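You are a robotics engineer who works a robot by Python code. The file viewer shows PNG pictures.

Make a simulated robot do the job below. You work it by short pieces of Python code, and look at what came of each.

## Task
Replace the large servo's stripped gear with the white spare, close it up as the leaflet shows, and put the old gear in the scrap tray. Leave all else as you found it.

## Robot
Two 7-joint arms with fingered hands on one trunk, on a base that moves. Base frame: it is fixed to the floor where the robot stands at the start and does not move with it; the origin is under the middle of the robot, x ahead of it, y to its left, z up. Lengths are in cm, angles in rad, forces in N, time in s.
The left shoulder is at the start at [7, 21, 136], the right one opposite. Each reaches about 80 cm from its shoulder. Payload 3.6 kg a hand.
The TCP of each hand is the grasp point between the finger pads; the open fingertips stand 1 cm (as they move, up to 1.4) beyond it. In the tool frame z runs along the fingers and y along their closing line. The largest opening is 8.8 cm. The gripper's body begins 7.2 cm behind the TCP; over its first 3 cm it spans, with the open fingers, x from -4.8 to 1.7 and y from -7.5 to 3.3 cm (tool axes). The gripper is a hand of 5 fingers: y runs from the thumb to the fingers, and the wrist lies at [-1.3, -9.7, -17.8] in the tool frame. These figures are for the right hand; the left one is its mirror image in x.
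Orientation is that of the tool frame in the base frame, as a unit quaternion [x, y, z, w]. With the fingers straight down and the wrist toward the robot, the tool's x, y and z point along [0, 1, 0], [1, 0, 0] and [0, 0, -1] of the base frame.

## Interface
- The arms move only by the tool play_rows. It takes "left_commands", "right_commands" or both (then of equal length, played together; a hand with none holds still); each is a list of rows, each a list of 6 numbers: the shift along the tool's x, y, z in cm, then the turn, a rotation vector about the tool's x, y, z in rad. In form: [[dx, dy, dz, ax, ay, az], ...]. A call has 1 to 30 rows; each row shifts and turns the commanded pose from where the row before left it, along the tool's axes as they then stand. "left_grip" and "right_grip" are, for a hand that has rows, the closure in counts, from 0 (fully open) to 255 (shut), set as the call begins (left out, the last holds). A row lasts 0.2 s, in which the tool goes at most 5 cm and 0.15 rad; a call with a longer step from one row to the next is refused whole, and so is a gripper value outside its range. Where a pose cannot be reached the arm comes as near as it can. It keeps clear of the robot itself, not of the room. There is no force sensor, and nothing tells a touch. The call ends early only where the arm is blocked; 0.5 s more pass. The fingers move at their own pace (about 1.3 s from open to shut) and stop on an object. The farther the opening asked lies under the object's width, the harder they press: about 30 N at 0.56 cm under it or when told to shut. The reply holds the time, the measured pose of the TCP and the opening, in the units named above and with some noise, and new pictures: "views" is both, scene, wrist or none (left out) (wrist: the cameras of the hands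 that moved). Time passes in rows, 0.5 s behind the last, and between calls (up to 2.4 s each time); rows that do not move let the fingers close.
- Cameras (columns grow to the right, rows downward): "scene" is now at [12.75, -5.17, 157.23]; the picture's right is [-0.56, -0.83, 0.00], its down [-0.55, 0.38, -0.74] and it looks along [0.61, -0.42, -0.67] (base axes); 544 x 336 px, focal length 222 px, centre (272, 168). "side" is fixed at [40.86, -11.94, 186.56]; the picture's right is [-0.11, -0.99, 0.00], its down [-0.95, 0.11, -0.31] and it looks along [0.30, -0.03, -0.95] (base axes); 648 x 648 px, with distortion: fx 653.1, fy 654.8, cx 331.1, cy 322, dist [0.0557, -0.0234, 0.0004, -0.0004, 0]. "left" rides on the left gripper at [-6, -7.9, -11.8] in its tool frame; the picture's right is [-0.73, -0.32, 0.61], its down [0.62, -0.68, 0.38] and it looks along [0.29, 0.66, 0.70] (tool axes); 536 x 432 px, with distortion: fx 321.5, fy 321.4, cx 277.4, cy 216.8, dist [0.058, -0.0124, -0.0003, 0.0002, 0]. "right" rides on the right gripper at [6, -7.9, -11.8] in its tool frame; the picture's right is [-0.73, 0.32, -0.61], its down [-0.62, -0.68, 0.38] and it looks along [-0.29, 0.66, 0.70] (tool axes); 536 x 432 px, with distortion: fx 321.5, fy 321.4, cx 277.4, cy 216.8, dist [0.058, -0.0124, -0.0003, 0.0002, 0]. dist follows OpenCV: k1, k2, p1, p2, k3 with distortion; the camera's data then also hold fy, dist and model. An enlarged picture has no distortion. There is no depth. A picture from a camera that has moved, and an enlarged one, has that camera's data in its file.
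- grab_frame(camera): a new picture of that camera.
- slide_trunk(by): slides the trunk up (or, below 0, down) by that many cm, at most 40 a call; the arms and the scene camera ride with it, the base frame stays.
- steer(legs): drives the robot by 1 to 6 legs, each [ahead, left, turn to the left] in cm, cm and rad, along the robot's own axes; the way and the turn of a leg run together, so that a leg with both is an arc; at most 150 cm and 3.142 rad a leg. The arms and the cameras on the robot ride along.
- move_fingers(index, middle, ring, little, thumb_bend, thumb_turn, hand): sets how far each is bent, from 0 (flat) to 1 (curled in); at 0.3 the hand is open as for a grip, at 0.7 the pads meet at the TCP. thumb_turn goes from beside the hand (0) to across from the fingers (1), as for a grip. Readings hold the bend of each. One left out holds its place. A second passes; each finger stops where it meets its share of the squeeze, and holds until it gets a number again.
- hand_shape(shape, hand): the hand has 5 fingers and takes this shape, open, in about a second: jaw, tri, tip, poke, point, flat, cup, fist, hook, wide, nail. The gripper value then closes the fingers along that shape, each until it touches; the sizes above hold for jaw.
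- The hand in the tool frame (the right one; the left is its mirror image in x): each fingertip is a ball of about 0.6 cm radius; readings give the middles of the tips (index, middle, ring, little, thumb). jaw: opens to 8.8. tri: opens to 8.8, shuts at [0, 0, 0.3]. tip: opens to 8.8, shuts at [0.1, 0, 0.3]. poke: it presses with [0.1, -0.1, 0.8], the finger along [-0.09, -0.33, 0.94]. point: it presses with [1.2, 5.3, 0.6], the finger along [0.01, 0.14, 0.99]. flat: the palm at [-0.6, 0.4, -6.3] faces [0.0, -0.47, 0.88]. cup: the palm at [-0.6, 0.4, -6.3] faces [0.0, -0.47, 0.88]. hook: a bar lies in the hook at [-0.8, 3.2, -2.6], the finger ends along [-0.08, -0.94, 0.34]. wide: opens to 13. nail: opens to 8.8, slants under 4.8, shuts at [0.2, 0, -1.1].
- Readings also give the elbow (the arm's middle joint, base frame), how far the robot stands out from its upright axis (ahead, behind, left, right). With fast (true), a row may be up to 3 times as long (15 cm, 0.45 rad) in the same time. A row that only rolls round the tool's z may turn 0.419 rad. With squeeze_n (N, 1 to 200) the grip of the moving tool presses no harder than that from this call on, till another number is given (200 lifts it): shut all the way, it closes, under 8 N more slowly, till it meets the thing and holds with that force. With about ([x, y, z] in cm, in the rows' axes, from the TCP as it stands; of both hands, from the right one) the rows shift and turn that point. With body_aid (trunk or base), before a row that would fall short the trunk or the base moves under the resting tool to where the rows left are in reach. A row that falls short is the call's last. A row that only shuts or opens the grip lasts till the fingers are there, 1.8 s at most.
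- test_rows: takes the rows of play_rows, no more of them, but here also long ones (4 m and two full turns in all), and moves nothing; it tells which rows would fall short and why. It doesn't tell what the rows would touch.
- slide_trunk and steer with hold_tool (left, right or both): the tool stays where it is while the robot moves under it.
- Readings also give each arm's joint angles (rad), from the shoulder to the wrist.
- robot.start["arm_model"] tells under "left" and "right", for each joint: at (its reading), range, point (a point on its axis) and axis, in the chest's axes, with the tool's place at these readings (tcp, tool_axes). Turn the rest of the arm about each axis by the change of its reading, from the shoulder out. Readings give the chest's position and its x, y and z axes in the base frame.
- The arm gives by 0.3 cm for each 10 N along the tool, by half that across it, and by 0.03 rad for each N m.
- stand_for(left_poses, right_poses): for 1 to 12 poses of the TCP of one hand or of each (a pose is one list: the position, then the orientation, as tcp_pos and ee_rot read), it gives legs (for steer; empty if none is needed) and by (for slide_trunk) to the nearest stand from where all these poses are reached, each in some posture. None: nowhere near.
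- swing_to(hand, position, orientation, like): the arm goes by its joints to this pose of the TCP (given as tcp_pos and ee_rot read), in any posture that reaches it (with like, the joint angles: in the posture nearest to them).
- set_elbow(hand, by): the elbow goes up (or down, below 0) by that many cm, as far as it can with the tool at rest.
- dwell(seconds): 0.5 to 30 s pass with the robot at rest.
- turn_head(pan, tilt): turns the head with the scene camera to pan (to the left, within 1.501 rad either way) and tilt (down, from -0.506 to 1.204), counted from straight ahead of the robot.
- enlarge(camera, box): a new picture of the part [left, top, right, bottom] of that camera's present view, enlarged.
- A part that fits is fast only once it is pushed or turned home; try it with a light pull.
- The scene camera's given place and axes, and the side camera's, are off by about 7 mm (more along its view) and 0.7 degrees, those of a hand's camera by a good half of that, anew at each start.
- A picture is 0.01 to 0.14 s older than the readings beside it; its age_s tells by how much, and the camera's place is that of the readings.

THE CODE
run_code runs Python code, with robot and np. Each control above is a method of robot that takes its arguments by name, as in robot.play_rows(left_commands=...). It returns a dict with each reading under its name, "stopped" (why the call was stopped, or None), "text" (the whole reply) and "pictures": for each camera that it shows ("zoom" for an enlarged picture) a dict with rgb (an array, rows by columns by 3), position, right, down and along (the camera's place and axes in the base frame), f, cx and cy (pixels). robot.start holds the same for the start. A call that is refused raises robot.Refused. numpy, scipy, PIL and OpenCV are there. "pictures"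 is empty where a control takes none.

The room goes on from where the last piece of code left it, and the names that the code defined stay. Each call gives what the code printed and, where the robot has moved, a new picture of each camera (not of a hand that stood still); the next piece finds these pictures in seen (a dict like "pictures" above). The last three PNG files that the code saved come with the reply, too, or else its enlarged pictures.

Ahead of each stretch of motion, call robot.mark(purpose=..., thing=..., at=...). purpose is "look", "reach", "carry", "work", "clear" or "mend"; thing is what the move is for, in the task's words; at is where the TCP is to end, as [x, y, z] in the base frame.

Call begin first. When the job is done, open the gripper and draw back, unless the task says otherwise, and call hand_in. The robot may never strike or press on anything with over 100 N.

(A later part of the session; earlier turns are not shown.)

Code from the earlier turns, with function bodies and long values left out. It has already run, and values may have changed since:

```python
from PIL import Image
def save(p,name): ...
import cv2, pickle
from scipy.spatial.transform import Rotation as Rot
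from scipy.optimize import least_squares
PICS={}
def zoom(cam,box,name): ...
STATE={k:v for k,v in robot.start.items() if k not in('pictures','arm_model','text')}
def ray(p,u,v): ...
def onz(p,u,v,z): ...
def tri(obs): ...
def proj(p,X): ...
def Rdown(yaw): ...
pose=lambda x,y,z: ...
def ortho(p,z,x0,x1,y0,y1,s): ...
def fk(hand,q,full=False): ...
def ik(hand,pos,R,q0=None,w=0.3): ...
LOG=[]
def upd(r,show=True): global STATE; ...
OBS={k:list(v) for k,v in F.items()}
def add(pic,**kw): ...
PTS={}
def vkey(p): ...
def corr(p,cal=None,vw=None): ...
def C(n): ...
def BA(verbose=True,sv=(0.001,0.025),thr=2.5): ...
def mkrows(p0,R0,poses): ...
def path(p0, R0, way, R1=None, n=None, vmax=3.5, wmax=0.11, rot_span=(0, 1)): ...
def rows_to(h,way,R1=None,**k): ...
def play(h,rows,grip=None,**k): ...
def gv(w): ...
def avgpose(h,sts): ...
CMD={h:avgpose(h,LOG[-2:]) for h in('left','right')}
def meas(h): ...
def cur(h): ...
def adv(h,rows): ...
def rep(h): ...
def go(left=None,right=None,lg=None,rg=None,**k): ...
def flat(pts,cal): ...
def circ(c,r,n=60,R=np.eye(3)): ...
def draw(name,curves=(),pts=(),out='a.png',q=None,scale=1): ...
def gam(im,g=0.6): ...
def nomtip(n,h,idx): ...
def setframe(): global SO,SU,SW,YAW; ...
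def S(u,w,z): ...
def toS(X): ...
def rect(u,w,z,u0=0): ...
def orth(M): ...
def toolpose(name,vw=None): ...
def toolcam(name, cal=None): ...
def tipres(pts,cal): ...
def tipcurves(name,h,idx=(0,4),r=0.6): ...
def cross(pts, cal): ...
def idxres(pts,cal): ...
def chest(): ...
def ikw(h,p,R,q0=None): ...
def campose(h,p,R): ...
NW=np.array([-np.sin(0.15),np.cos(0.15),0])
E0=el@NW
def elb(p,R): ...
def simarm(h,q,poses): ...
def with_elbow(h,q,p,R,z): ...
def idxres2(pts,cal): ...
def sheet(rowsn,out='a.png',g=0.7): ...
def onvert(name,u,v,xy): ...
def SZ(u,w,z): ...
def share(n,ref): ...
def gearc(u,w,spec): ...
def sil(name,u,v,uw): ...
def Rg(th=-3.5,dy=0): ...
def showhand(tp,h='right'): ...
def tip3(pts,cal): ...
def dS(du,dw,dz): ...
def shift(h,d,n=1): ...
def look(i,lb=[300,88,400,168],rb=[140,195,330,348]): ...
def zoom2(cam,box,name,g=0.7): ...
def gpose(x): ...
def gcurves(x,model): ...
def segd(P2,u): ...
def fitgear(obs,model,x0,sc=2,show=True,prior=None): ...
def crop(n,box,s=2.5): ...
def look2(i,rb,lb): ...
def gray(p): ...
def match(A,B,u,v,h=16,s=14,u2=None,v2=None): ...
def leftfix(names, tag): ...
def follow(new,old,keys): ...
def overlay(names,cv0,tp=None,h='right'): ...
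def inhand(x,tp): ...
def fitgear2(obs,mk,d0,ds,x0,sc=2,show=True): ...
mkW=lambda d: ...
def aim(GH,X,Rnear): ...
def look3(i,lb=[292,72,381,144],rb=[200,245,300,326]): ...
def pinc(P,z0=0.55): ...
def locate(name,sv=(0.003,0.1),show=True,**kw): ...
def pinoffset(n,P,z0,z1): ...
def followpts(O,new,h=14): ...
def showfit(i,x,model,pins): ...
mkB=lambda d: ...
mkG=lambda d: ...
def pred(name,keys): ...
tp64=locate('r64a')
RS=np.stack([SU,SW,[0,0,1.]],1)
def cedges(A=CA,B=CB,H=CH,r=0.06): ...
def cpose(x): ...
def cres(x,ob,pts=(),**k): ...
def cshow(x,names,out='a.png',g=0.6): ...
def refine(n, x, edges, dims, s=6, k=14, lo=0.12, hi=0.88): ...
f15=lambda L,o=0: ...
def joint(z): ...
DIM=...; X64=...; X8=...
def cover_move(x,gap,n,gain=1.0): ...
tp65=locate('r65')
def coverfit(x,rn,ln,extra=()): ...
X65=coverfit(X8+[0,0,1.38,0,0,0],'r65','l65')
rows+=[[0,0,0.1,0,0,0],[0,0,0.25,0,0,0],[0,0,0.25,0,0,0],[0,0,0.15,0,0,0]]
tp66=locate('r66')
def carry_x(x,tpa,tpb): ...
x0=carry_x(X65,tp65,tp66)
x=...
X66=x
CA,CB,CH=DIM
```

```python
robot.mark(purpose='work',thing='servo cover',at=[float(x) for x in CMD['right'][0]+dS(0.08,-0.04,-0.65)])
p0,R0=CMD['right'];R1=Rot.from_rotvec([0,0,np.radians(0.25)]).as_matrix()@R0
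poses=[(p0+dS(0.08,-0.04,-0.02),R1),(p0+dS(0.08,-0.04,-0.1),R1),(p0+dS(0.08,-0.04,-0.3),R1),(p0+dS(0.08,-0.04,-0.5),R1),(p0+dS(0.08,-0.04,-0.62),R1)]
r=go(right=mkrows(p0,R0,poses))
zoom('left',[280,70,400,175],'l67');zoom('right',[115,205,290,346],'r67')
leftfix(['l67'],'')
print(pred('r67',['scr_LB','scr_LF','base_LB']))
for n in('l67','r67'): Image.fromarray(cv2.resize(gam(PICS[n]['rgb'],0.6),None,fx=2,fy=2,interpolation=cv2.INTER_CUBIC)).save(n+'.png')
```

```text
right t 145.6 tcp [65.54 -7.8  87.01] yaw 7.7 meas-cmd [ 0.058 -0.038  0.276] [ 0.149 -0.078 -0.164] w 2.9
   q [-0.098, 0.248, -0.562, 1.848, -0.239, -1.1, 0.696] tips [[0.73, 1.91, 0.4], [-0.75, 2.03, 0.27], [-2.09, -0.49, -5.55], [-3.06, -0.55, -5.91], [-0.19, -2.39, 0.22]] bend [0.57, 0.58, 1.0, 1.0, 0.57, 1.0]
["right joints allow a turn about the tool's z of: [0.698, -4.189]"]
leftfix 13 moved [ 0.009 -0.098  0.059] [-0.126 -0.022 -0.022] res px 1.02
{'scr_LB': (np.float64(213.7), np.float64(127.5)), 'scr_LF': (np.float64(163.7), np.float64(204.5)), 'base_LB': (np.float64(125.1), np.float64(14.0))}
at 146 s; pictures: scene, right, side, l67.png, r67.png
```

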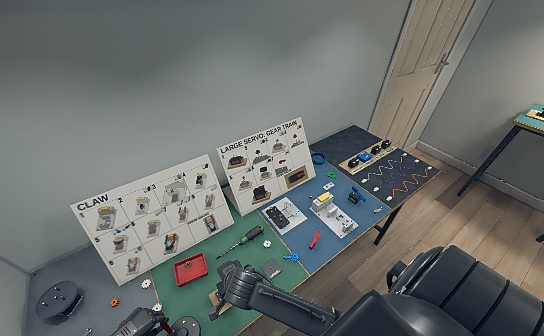

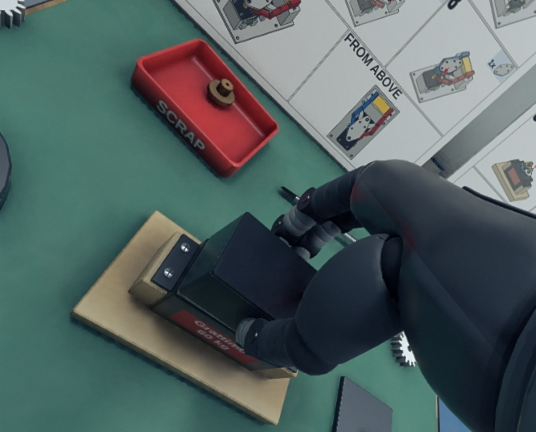

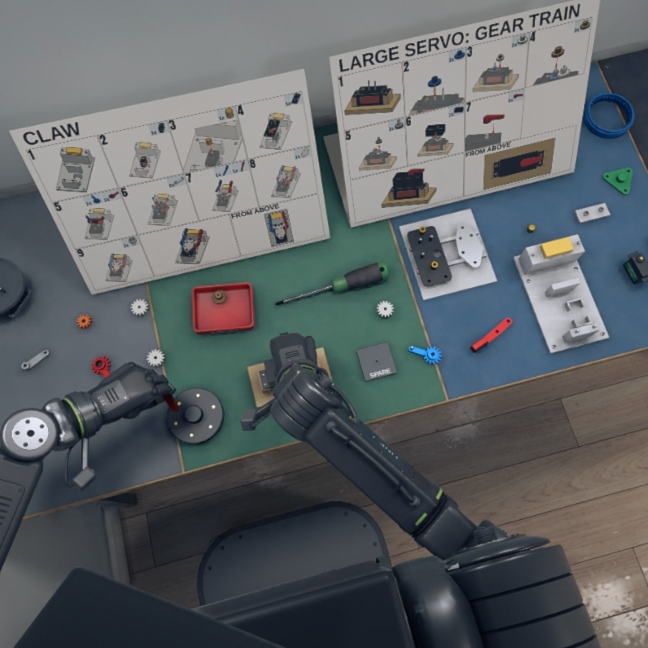

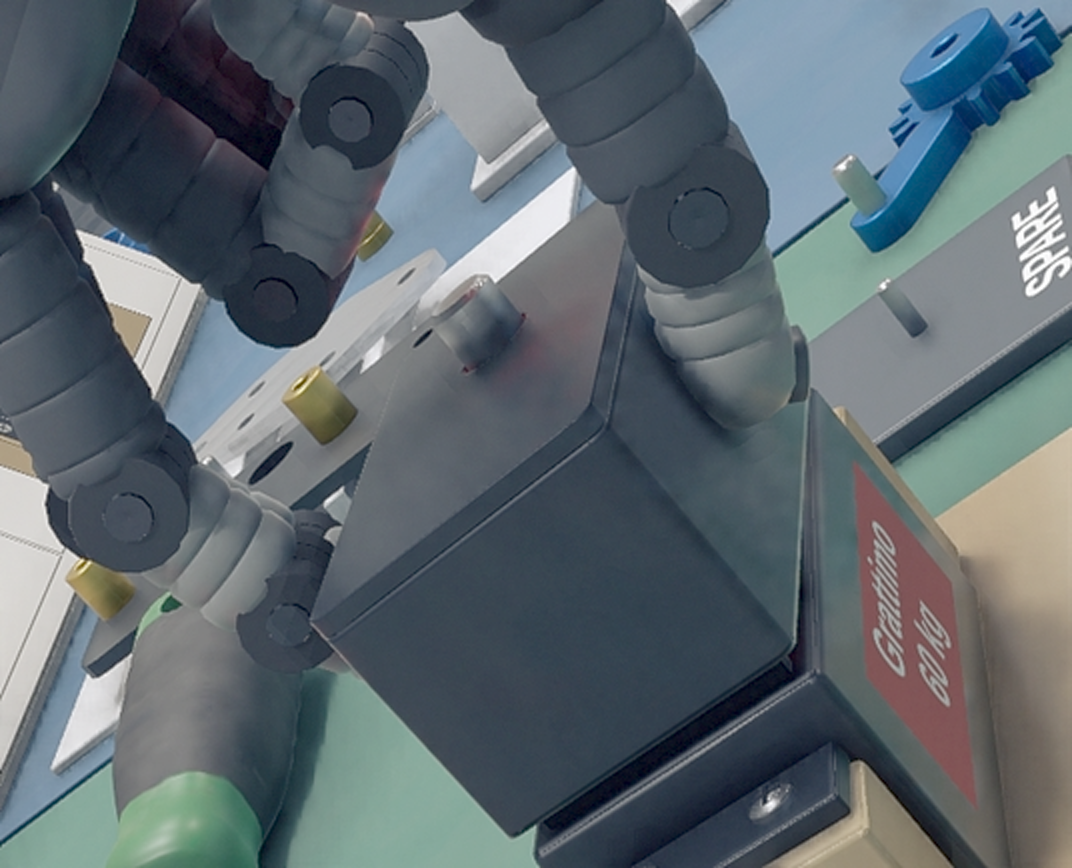

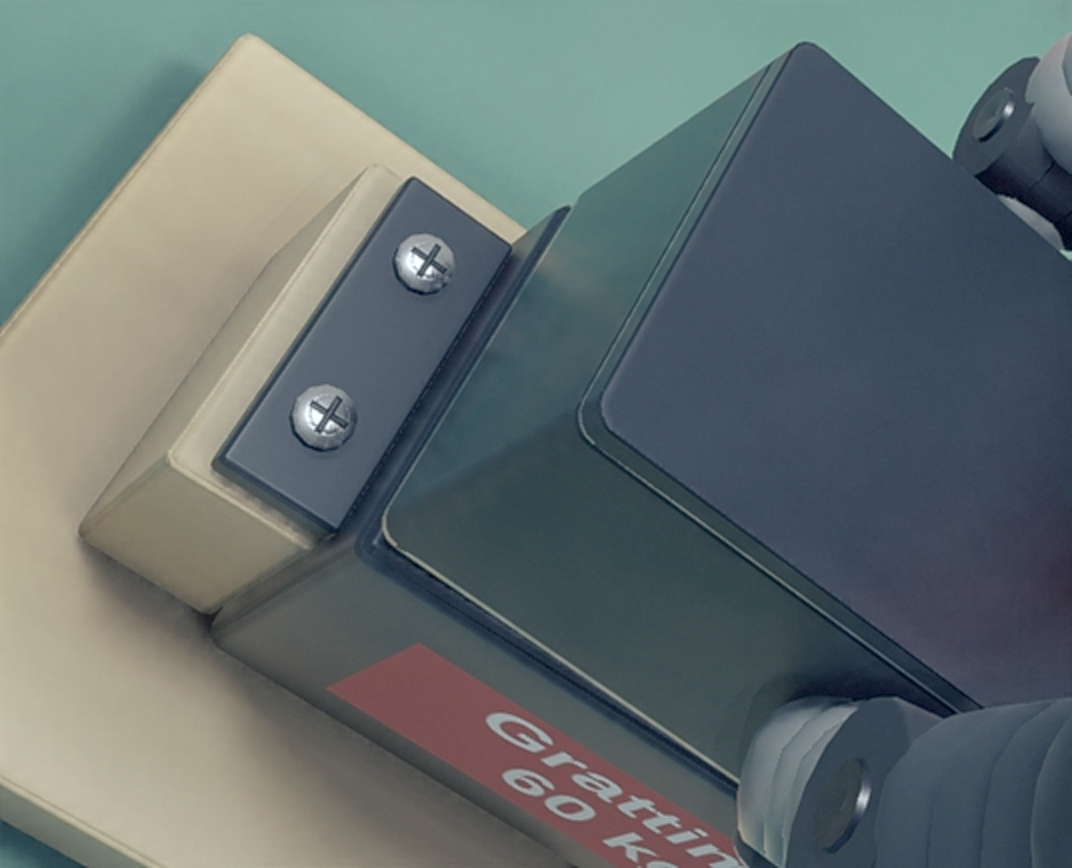

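```python
add('r67',scr_LB=(428/2,260/2),scr_LF=(329/2,414/2),base_LB=(247/2,33/2))
tp67=locate('r67');print(toS(tp67[0]),toS(CMD['right'][0]))
ob=[('r67','bl',[(578,203),(390,508)]),('r67','bf',[(400,550),(735,787)]),('r67','tb',[(815,47),(950,160)]),('r67','tl',[(790,60),(605,395)]),('r67','tf',[(615,432),(965,700)]),
('l67','bl',[(522,832),(785,653)]),('l67','bf',[(797,630),(807,410)]),('l67','vlb',[(320,635),(505,832)]),('l67','tb',[(315,615),(385,420)]),('l67','tr',[(500,280),(595,205)])]
s=least_squares(lambda z:cres(z,ob),X8+[0,0,.2,0,2,0],loss='soft_l1');x=s.x;print(x-X8,s.fun.round(1))
for s_ in(3,2):
    ob=refine('r67',x,['bl',('bf',.05,.45),('tb',.05,.3),'tl',('tf',.05,.5)],DIM,s=s_)+refine('l67',x,['bl','bf','vlb','tb',('tr',.1,.4)],DIM,s=s_)
    s=least_squares(lambda z:cres(z,ob),x,loss='soft_l1');x=s.x
    print(x-X8,np.abs(s.fun).mean())
X67=x
def corners(x):
    p,R=cpose(x);p8,R8=cpose(X8)
    for nm,c in(('LF',(-CA,-CB,0)),('LB',(-CA,CB,0)),('RF',(CA,-CB,0)),('RB',(CA,CB,0)),('hole',(1.1,0,CH))): print(nm,((p+R@c)-(p8+R8@c))@RS)
corners(X67)
cshow(X67,['r67','l67'])
# rib geometry from earlier pictures
q=C('s61');print([toS(onz(q,u,v,SO[2]+0.85)) for u,v in[(93,247),(106,243),(143,437),(157,433),(549,180),(565,322),(578,319)]])
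```

```text
loc r67 [ 0.016 -0.069 -0.058] [0.005 0.036 0.002] res [-0.4  0.1 -0.  -0.1  1.  -0.2]
[-0.211  0.187  2.832] [-0.156  0.269  2.529]
[ 0.01  -0.022  0.137 -0.498  2.378 -0.807] [-0.1  0.6 -0.2  1.6  1.1 -0.2 -0.7  0.2 -0.5  2.   1.7  1.6 -0.1 -2.5 -2.6 -2.1  1.4  0.4  0.8 -1.1]
[-0.015 -0.002  0.151 -0.362  2.301 -0.605] 0.5158268847041685
[-0.017 -0.004  0.154 -0.374  2.238 -0.608] 0.4826693614732212
LF [-0.032  0.036  0.306]
LB [0.004 0.035 0.282]
RF [-0.039 -0.043  0.026]
RB [-0.002 -0.044  0.002]
hole [0.108 0.004 0.108]
[array([-3.297,  1.473,  0.85 ]), array([-3.098,  1.482,  0.85 ]), array([-3.252, -1.484,  0.85 ]), array([-3.04, -1.48,  0.85]), array([3.434, 0.711, 0.85 ]), array([ 3.124, -1.424,  0.85 ]), array([ 3.32, -1.43,  0.85])]
at 146 s; pictures: a.png
```

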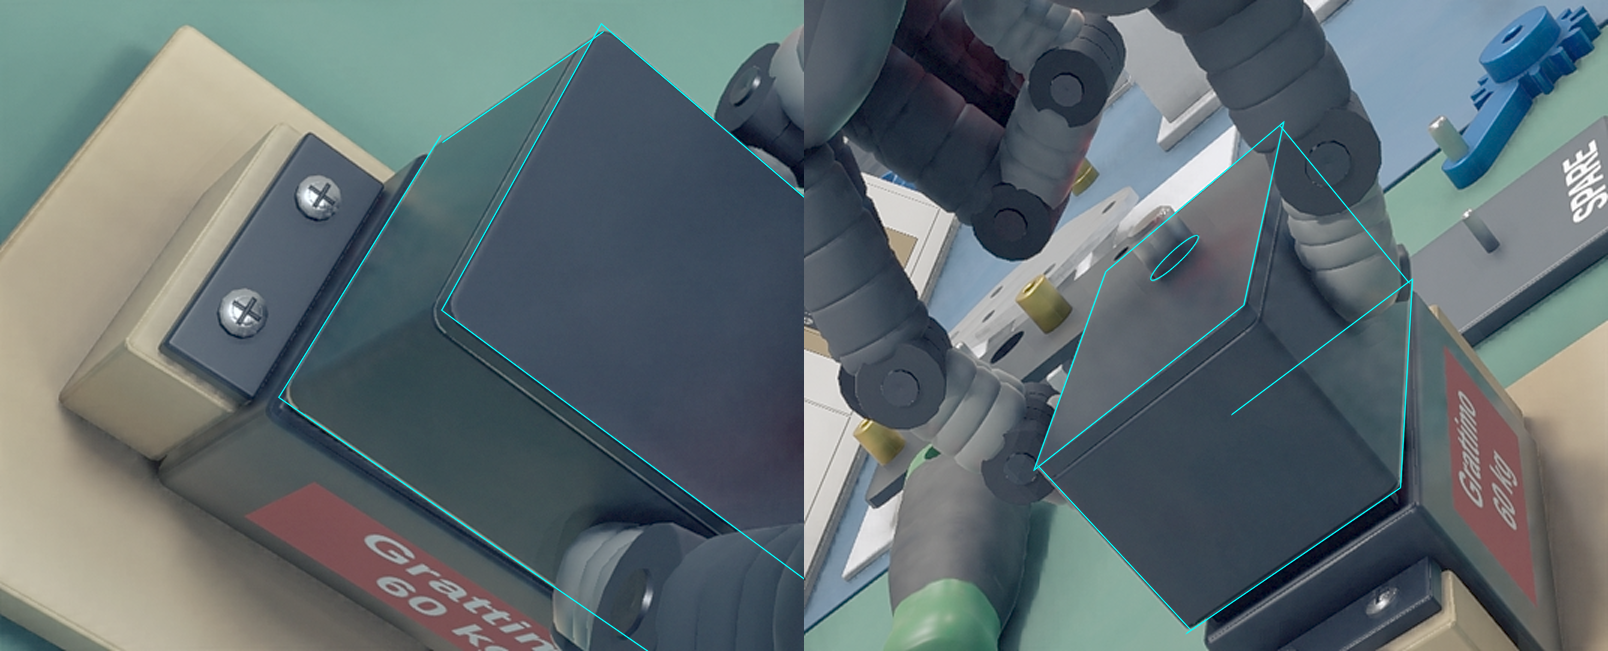

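```python
zoom('left',[335,135,385,178],'l67z');zoom('right',[160,275,210,315],'r67z')
leftfix(['l67z'],'')
for n in('l67z','r67z'): Image.fromarray(cv2.resize(gam(PICS[n]['rgb'],0.5),None,fx=2,fy=2,interpolation=cv2.INTER_CUBIC)).save(n+'.png')
print([n for n in PICS if n.startswith(('l1','r1'))])
ims=[gam(PICS[n]['rgb'],0.5) for n in('l9','l10','r9','r10')]
Image.fromarray(np.vstack([np.hstack(ims[:2]),np.hstack(ims[2:])])).save('a.png')
```

```text
leftfix 13 moved [ 0.009 -0.097  0.059] [-0.126 -0.022 -0.022] res px 1.02
['r1_jig', 'l1_gears', 'r1_leaf', 'r10', 'l10', 'r11', 'l11', 'l11g', 'r12', 'r13', 'r14', 'r14a', 'r14b', 'l14', 'l14s', 'r15', 'l15', 'r16', 'l16', 'r17', 'l17', 'r17z', 'l17z', 'r18', 'l18', 'l18h', 'r18s', 'r19']
at 146 s; pictures: l67z.png, r67z.png, a.png
```

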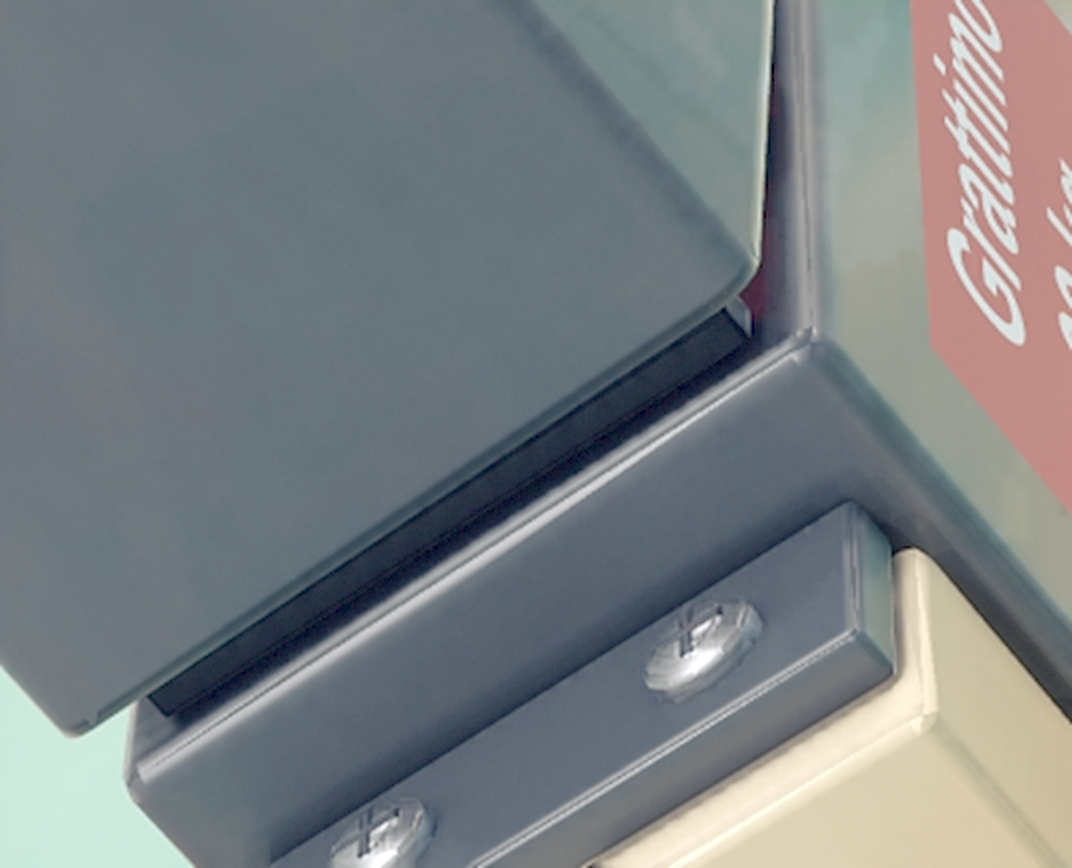

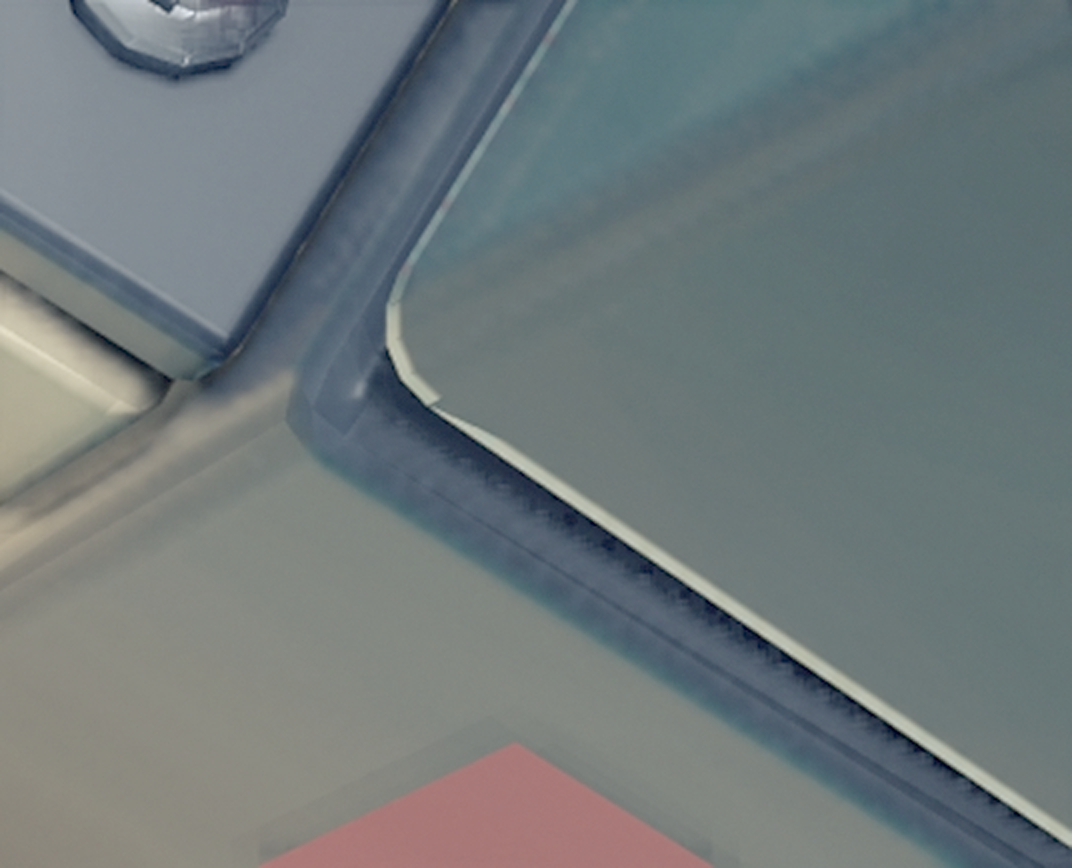

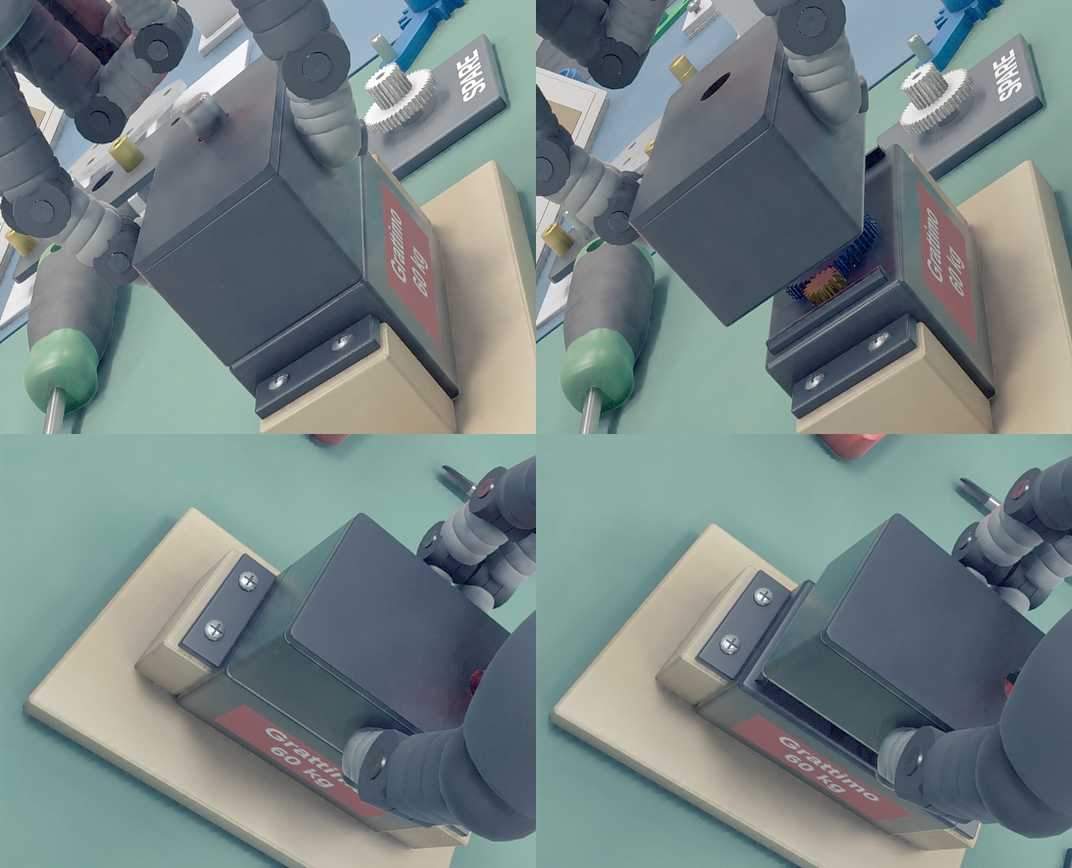

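```python
robot.mark(purpose='work',thing='servo cover',at=[float(x) for x in CMD['right'][0]])
p0,R0=CMD['right'];Rz=lambda a:Rot.from_rotvec([0,0,np.radians(a)]).as_matrix()
poses=[(p0+dS(-0.01,-0.0,0.17),Rz(0.3)@R0),(p0+dS(-0.03,-0.02,0.19),Rz(0.8)@R0),(p0+dS(-0.04,-0.03,0.15),Rz(1.2)@R0),(p0+dS(-0.04,-0.03,0.03),Rz(1.2)@R0),(p0+dS(-0.04,-0.03,-0.08),Rz(1.2)@R0)]
r=go(right=mkrows(p0,R0,poses))
zoom('left',[280,70,400,175],'l68');zoom('right',[115,205,290,346],'r68')
leftfix(['l68'],'')
print(pred('r68',['scr_LB','scr_LF','base_LB']))
for n in('l68','r68'): Image.fromarray(cv2.resize(gam(PICS[n]['rgb'],0.6),None,fx=2,fy=2,interpolation=cv2.INTER_CUBIC)).save(n+'.png')
```

```text
right t 146.9 tcp [65.47 -7.69 86.87] yaw 9.33 meas-cmd [0.024 0.037 0.216] [-0.102 -0.018  0.264] w 2.89
   q [-0.094, 0.257, -0.569, 1.847, -0.225, -1.093, 0.675] tips [[0.78, 2.04, 0.38], [-0.71, 1.85, 0.29], [-2.09, -0.49, -5.55], [-3.06, -0.55, -5.91], [0.0, -2.44, 0.19]] bend [0.57, 0.58, 1.0, 1.0, 0.55, 1.0]
["right joints allow a turn about the tool's z of: [0.698, -4.189]"]
leftfix 13 moved [-0.01  -0.082  0.058] [-0.103 -0.018 -0.019] res px 0.78
{'scr_LB': (np.float64(224.4), np.float64(124.0)), 'scr_LF': (np.float64(172.6), np.float64(199.4)), 'base_LB': (np.float64(138.1), np.float64(9.4))}
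at 147 s; pictures: scene, side, l68.png, r68.png
```

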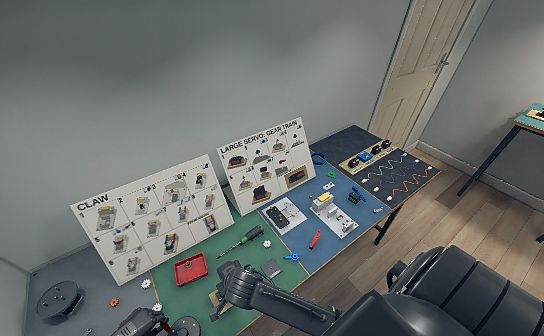

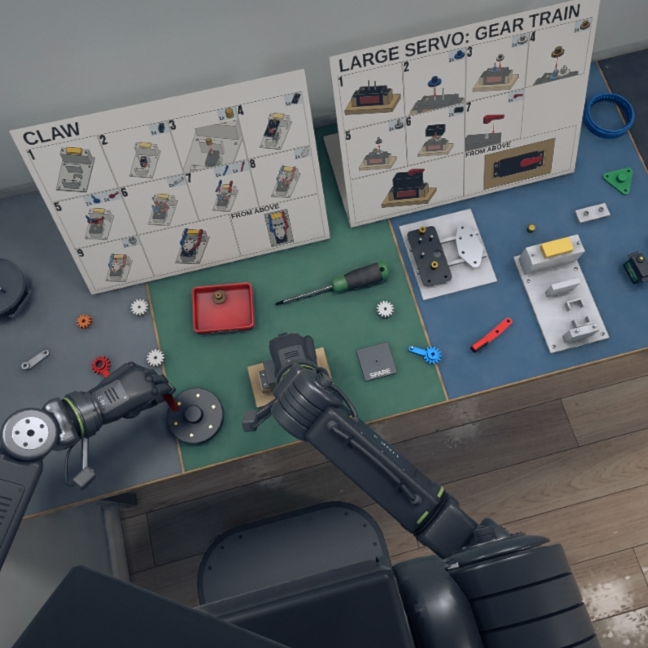

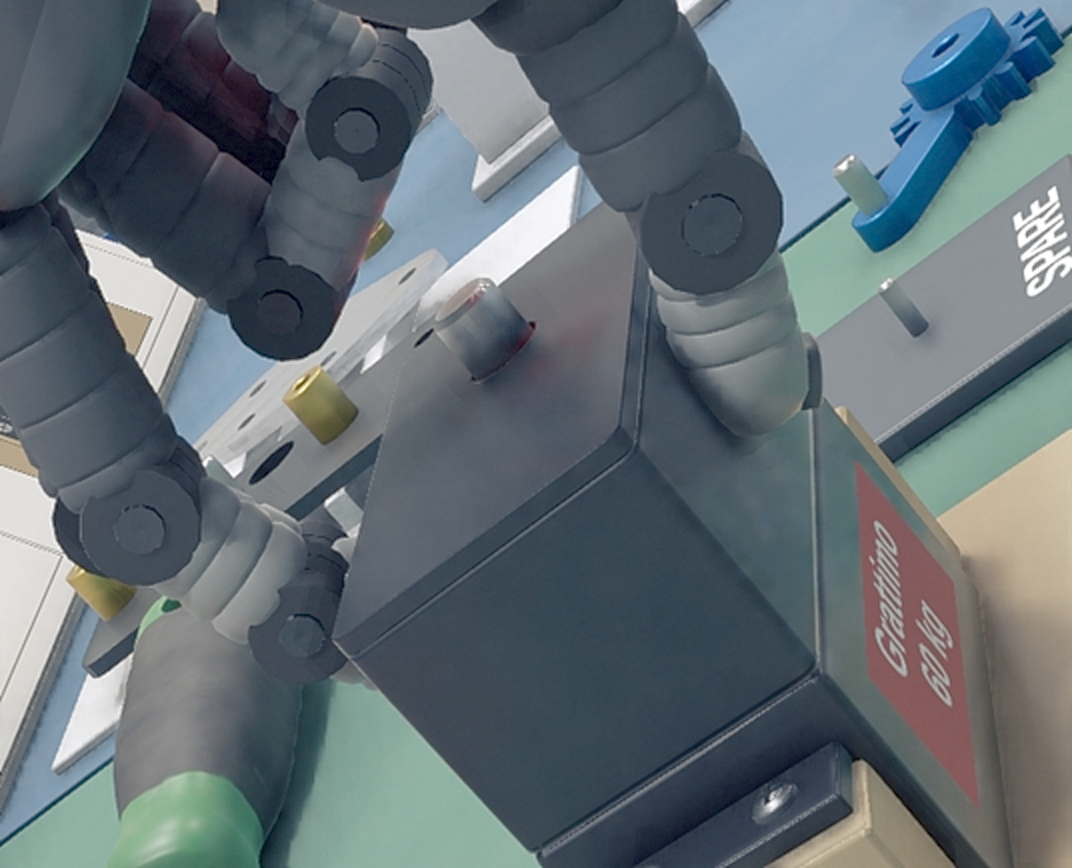

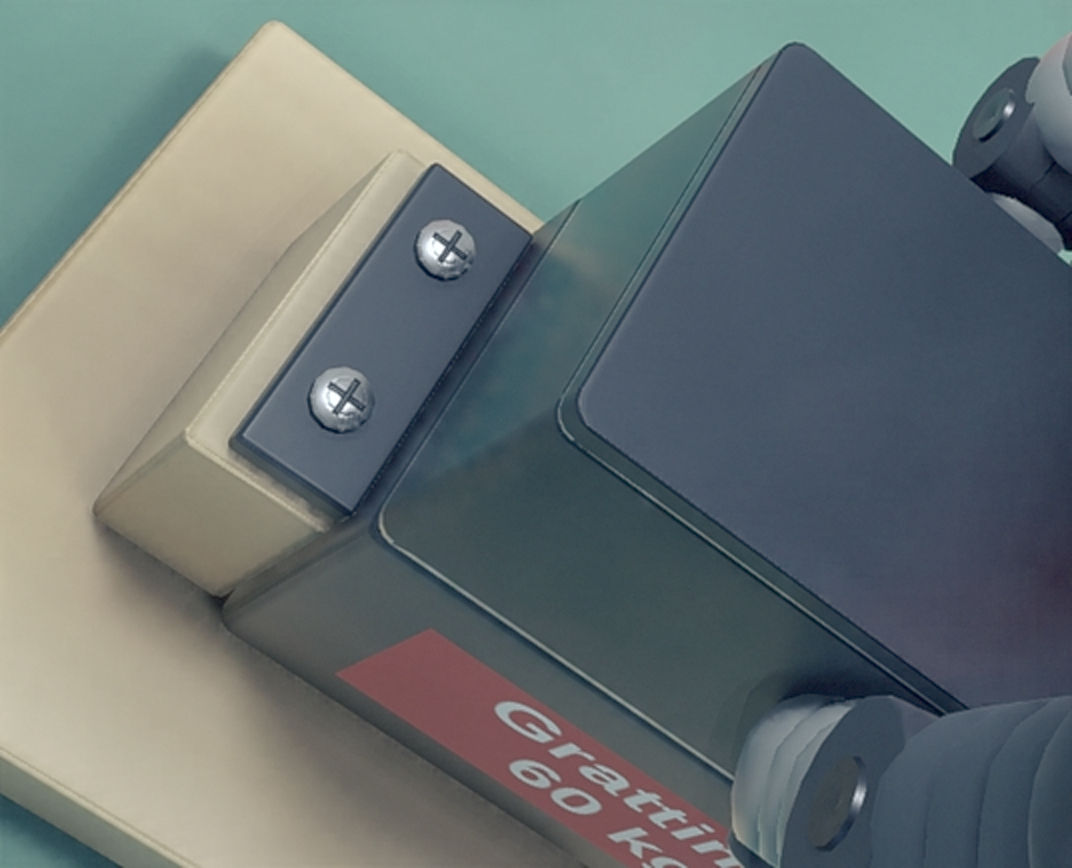

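```python
add('r68',scr_LB=(450/2,246/2),scr_LF=(346/2,396/2),base_LB=(274/2,21/2))
tp68=locate('r68');print(toS(tp68[0]),toS(CMD['right'][0]))
def coverfit2(x,rn,ln):
    for s_ in(3,2):
        ob=refine(rn,x,['bl',('bf',.05,.45),('tb',.05,.3),'tl',('tf',.05,.5)],DIM,s=s_)+refine(ln,x,['bl','bf','vlb','tb',('tr',.1,.4)],DIM,s=s_)
        s=least_squares(lambda z:cres(z,ob),x,loss='soft_l1');x=s.x
    print(x-X8,np.abs(s.fun).mean());return x
X68=coverfit2(X8,'r68','l68')
p0,R0=CMD['right'];R1=Rz(-0.4)@R0
poses=[(p0+[0,0,-0.12],R1),(p0+[0,0,-0.25],R1),(p0+[0,0,-0.25],R1),(p0+[0,0,0.0],R1),(p0+[0,0,0.25],R1),(p0+[0,0,0.40],R1)]
r=go(right=mkrows(p0,R0,poses))
zoom('left',[280,70,400,175],'l69');zoom('right',[115,205,290,346],'r69')
leftfix(['l69'],'')
follow('r69','r68',['scr_LB','scr_LF'])
tp69=locate('r69');print(toS(tp69[0]),toS(CMD['right'][0]))
X69=coverfit2(X8,'r69','l69')
for n in('l69','r69'): Image.fromarray(cv2.resize(gam(PICS[n]['rgb'],0.6),None,fx=2,fy=2,interpolation=cv2.INTER_CUBIC)).save(n+'.png')
```

```text
loc r68 [ 0.026 -0.057 -0.032] [-0.042 -0.009  0.012] res [ 0.1  0.4 -0.4  0.   0.8 -1. ]
[-0.273  0.178  2.691] [-0.196  0.239  2.449]
[-0.024 -0.     0.004  0.499 -0.075 -0.012] 0.4758990571846745
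right t 148.5 tcp [65.4  -7.64 86.9 ] yaw 8.76 meas-cmd [-0.046  0.087 -0.154] [-0.089 -0.178  0.092] w 2.89
   q [-0.098, 0.253, -0.567, 1.852, -0.234, -1.1, 0.681] tips [[0.78, 2.04, 0.38], [-0.81, 2.01, 0.36], [-2.09, -0.49, -5.55], [-3.06, -0.55, -5.91], [0.0, -2.44, 0.19]] bend [0.57, 0.58, 1.0, 1.0, 0.55, 1.0]
["right joints allow a turn about the tool's z of: [0.698, -4.189]"]
leftfix 13 moved [-0.014 -0.051  0.065] [-0.046 -0.021 -0.039] res px 0.91
loc r69 [0.043 0.046 0.04 ] [-0.039  0.056 -0.027] res [ 0.2  0.1 -0.3 -0.2]
[-0.272  0.157  2.777] [-0.196  0.239  2.849]
[-0.025 -0.005  0.007  0.408 -0.008 -0.036] 0.5367992482195179
at 149 s; pictures: scene, side, l69.png, r69.png
```

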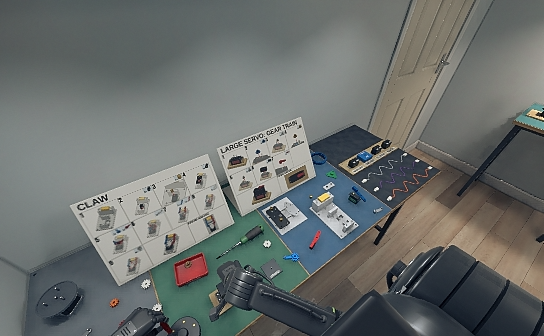

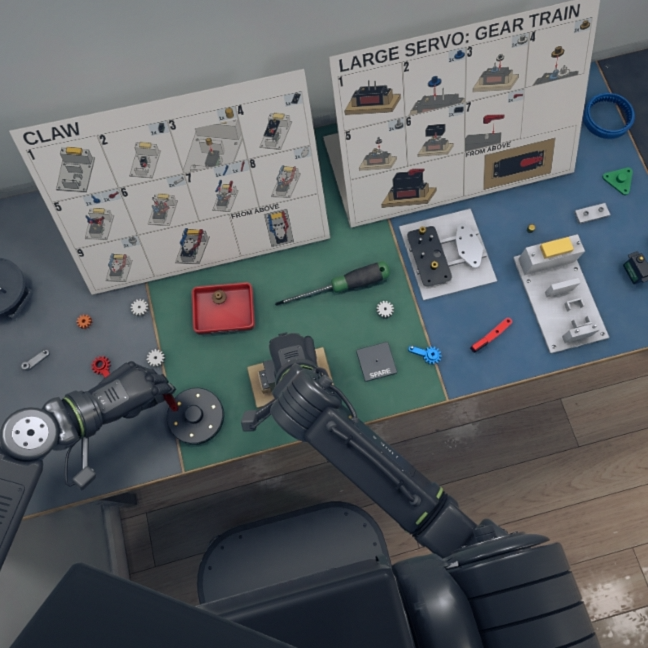

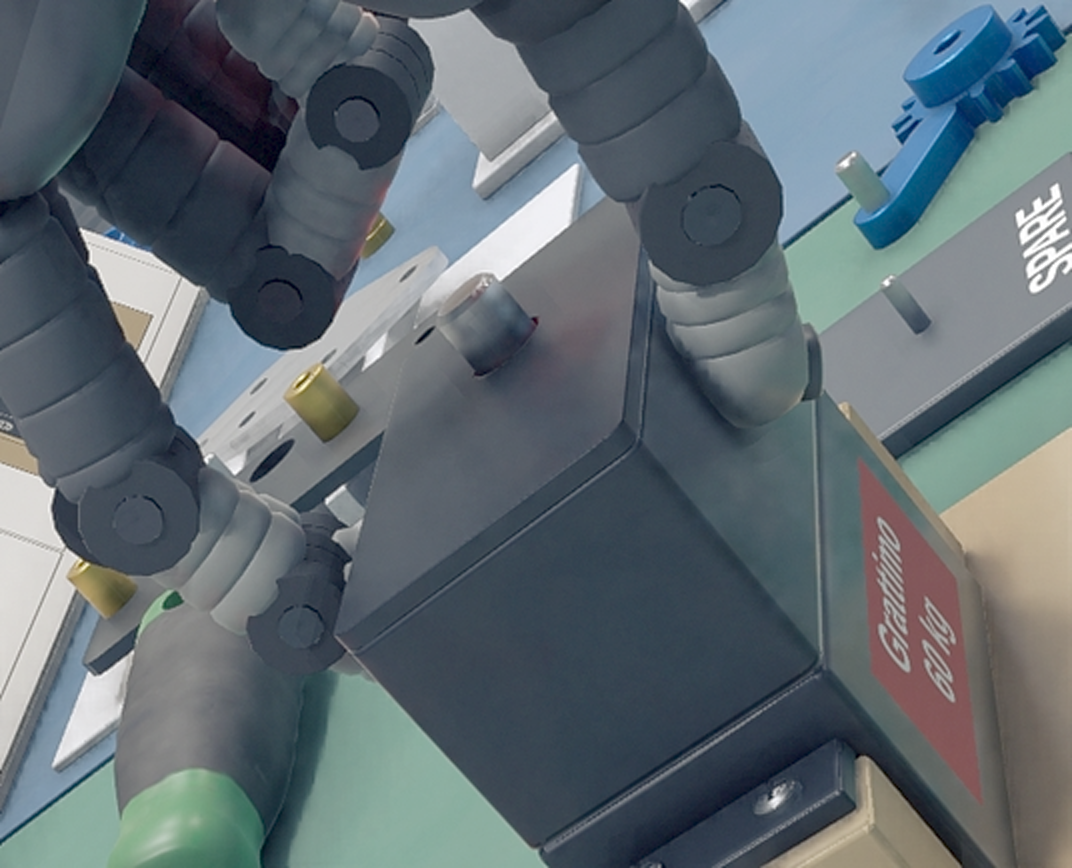

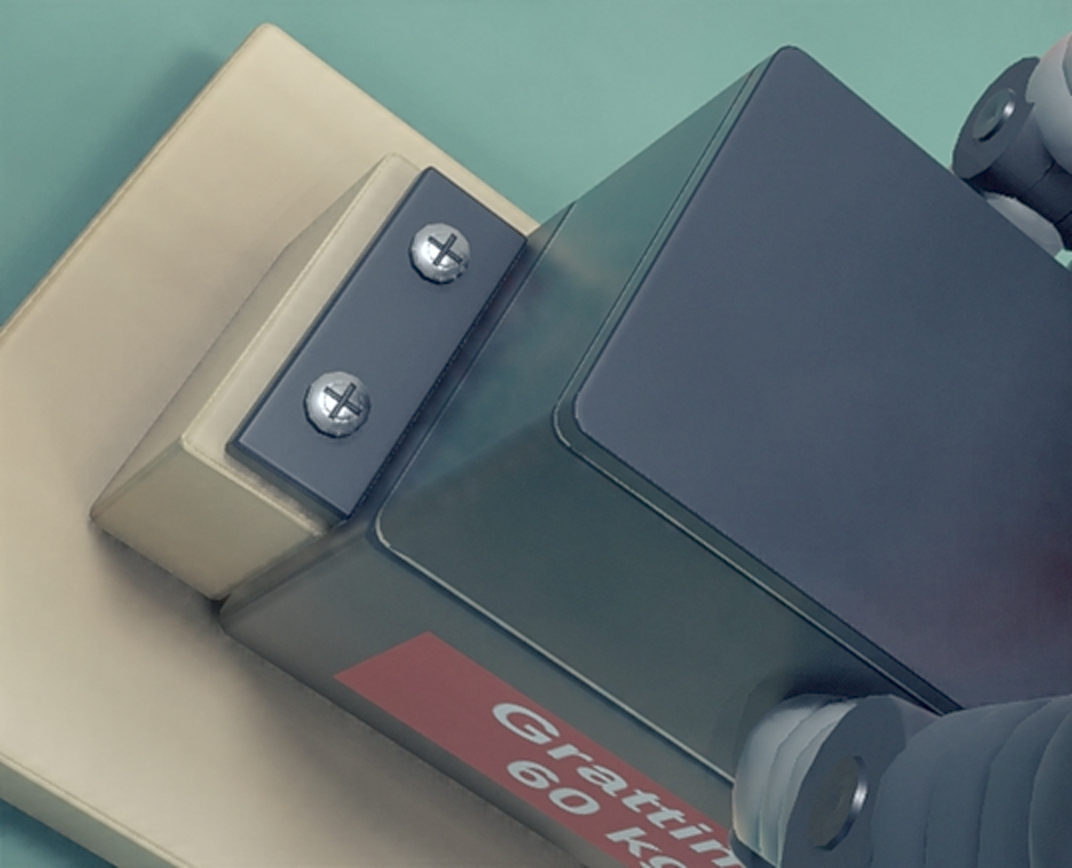

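```python
print([(n,PICS[n]['st']['time'],PICS[n]['st']['right_tcp_pos'],round(PICS[n]['f'])) for n in PICS if PICS[n].get('cam')=='right' and 'st' in PICS[n] and PICS[n]['st']['time']<27])
print([(n,PICS[n]['st']['time']) for n in PICS if PICS[n].get('cam')=='side' and 'st' in PICS[n]])
for k in('horn_h1','horn_h2'): print(k,toS(PTS[k]),OBS[k])
for s in LOG[:11]: print(s['time'],s['left_tcp_pos'],s['left_ee_rot'],s['left_joint angles'],s['left_elbow'],s['right_tcp_pos'])
print(NW,E0)
```

```text
[('r0_servo', 0.0, [50.0, -31.03, 102.83], 1022), ('r0_spare', 0.0, [50.0, -31.03, 102.83], 1576), ('r0_hand', 0.0, [50.0, -31.03, 102.83], 471), ('r1_jig', 2.7, [77.62, -27.68, 102.9], 736), ('r0_full', 0.0, [50.0, -31.03, 102.83], 322), ('r1_leaf', 2.7, [77.62, -27.68, 102.9], 870), ('r2_servo', 8.0, [65.39, -26.05, 92.16], 749), ('r2_spare', 8.0, [65.39, -26.05, 92.16], 968), ('r2_horn', 8.0, [65.39, -26.05, 92.16], 1596), ('r2_index', 8.0, [65.39, -26.05, 92.16], 1920), ('r2_thumb', 8.0, [65.39, -26.05, 92.16], 1943), ('r2_ltip', 8.0, [65.39, -26.05, 92.16], 1945), ('r2_servog', 8.0, [65.39, -26.05, 92.16], 749), ('r3_horn', 9.7, [65.38, -26.07, 92.16], 1173), ('r4_servo', 11.4, [65.39, -26.08, 92.15], 751), ('r5_servo', 12.6, [65.36, -26.06, 92.17], 751), ('r6_servo', 16.3, [65.39, -26.08, 92.15], 751), ('r8', 26.5, [65.49, -7.79, 86.82], 645), ('r8a', 26.5, [65.49, -7.79, 86.82], 1024)]
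[('s0_servo', 0.0), ('s0_spare', 0.0), ('s0_tray', 0.0), ('s0_jig', 0.0), ('s0_hand', 0.0), ('s1_gears', 2.7), ('a', 16.3), ('s14', 37.9), ('s29', 72.2), ('s30', 80.0), ('s40', 98.0), ('s60', 126.2), ('leaf_a', 126.2), ('leaf_b', 126.2), ('leaf_c', 126.2), ('s60c', 126.2), ('s61', 129.6)]
horn_h1 [ 3.325 -0.005  5.102] [('s0_servo', 422.5, 237), ('r0_servo', 238.5, 106), ('c0_servo', 251.5, 103.5), ('c1_servo', 237.5, 124.5), ('l2_servo', 160, 126.5), ('l2_tips', 401, 185), ('r2_horn', 290, 255.5), ('l3_tips', 275, 133), ('r3_horn', 284.5, 258)]
horn_h2 [4.016 0.005 5.089] [('s0_servo', 449, 230), ('r0_servo', 262.5, 123), ('c0_servo', 259.5, 98.5), ('c1_servo', 248.5, 117.5), ('l2_servo', 189.5, 104), ('l2_tips', 436.5, 158.5), ('r2_horn', 313, 301), ('l3_tips', 313.5, 102), ('r3_horn', 301, 291)]
3.6 [73.93, 22.6, 100.63] [0.654, 0.757, 0.0, -0.002] [0.278, 0.325, -0.288, 1.857, 0.185, -1.408, 0.36] [36.93, 28.23, 108.48] [77.82, -27.67, 102.81]
8.0 [65.5, -8.63, 92.48] [0.65, 0.76, 0.001, 0.0] [1.126, -0.024, -1.983, 1.587, 0.45, -1.428, 1.965] [54.82, 18.25, 121.27] [65.39, -26.05, 92.16]
9.7 [65.59, -9.13, 89.33] [0.651, 0.759, -0.002, 0.0] [1.002, -0.028, -1.939, 1.478, 0.351, -1.386, 1.904] [53.13, 17.99, 118.46] [65.38, -26.07, 92.16]
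11.4 [65.6, -9.16, 89.32] [0.651, 0.759, -0.003, 0.0] [1.002, -0.026, -1.939, 1.48, 0.351, -1.384, 1.904] [53.13, 17.99, 118.46] [65.39, -26.08, 92.15]
12.6 [65.38, -8.99, 89.85] [0.651, 0.759, -0.003, 0.0] [1.012, -0.021, -1.929, 1.499, 0.358, -1.398, 1.899] [53.3, 17.81, 118.54] [65.36, -26.06, 92.17]
16.3 [63.74, 6.16, 90.35] [0.912, 0.372, 0.043, 0.167] [1.077, 0.717, -2.089, 1.792, -0.773, -0.372, 1.967] [45.61, 38.57, 123.15] [65.39, -26.08, 92.15]
17.9 [67.17, 1.21, 91.33] [0.912, 0.372, 0.043, 0.167] [1.162, 0.534, -2.129, 1.712, -0.59, -0.415, 1.936] [50.23, 34.69, 123.78] [65.39, -26.05, 92.16]
20.0 [67.16, 1.17, 91.34] [0.912, 0.372, 0.043, 0.167] [0.281, 0.494, -0.922, 1.707, 0.717, -0.511, -0.176] [35.11, 31.13, 109.82] [65.39, -26.04, 92.16]
21.2 [67.16, 1.17, 91.34] [0.912, 0.372, 0.043, 0.168] [0.047, 0.248, -0.529, 1.707, 0.78, -0.75, -0.607] [30.86, 24.34, 105.98] [65.39, -26.03, 92.17]
22.1 [67.17, 1.14, 91.39] [0.912, 0.372, 0.044, 0.167] [0.047, 0.248, -0.531, 1.709, 0.777, -0.749, -0.606] [30.86, 24.34, 105.98] [65.37, -26.06, 92.17]
26.5 [63.13, 10.5, 88.8] [0.947, 0.237, 0.054, 0.212] [0.035, 0.532, -0.496, 1.592, 1.567, -0.785, -1.351] [29.1, 32.22, 108.91] [65.49, -7.79, 86.82]
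[-0.149  0.989  0.   ] 31.424303364397176
at 149 s; pictures: none, as the robot has not moved
```

```python
ims=[gam(PICS[n]['rgb'],0.6) for n in('r2_horn','r3_horn','r4_servo','r5_servo')]
Image.fromarray(np.vstack([np.hstack(ims[:2]),np.hstack(ims[2:])])).save('a.png')
zoom2('left',[235,205,400,338],'l70')
save(PICS['s0_servo'],'s0.png')
print(STATE['left_fingertips'],STATE['left_bend'])
print(toS(PICS['r3_horn']['position']),toS(PICS['l3_tips']['position']))
print(LOG[2]['right_ee_rot'])
```

```text
[[-0.09, 0.84, 0.4], [0.78, -0.22, -4.98], [2.07, -0.24, -5.51], [3.07, -0.44, -6.05], [-0.04, -1.16, 0.24]] [0.67, 1.0, 1.0, 1.0, 0.64, 1.0]
[ 16.86  -12.721  19.904] [ 7.052 -7.696 16.734]
[0.424, 0.906, -0.001, -0.001]
at 149 s; pictures: a.png, l70.png, s0.png
```

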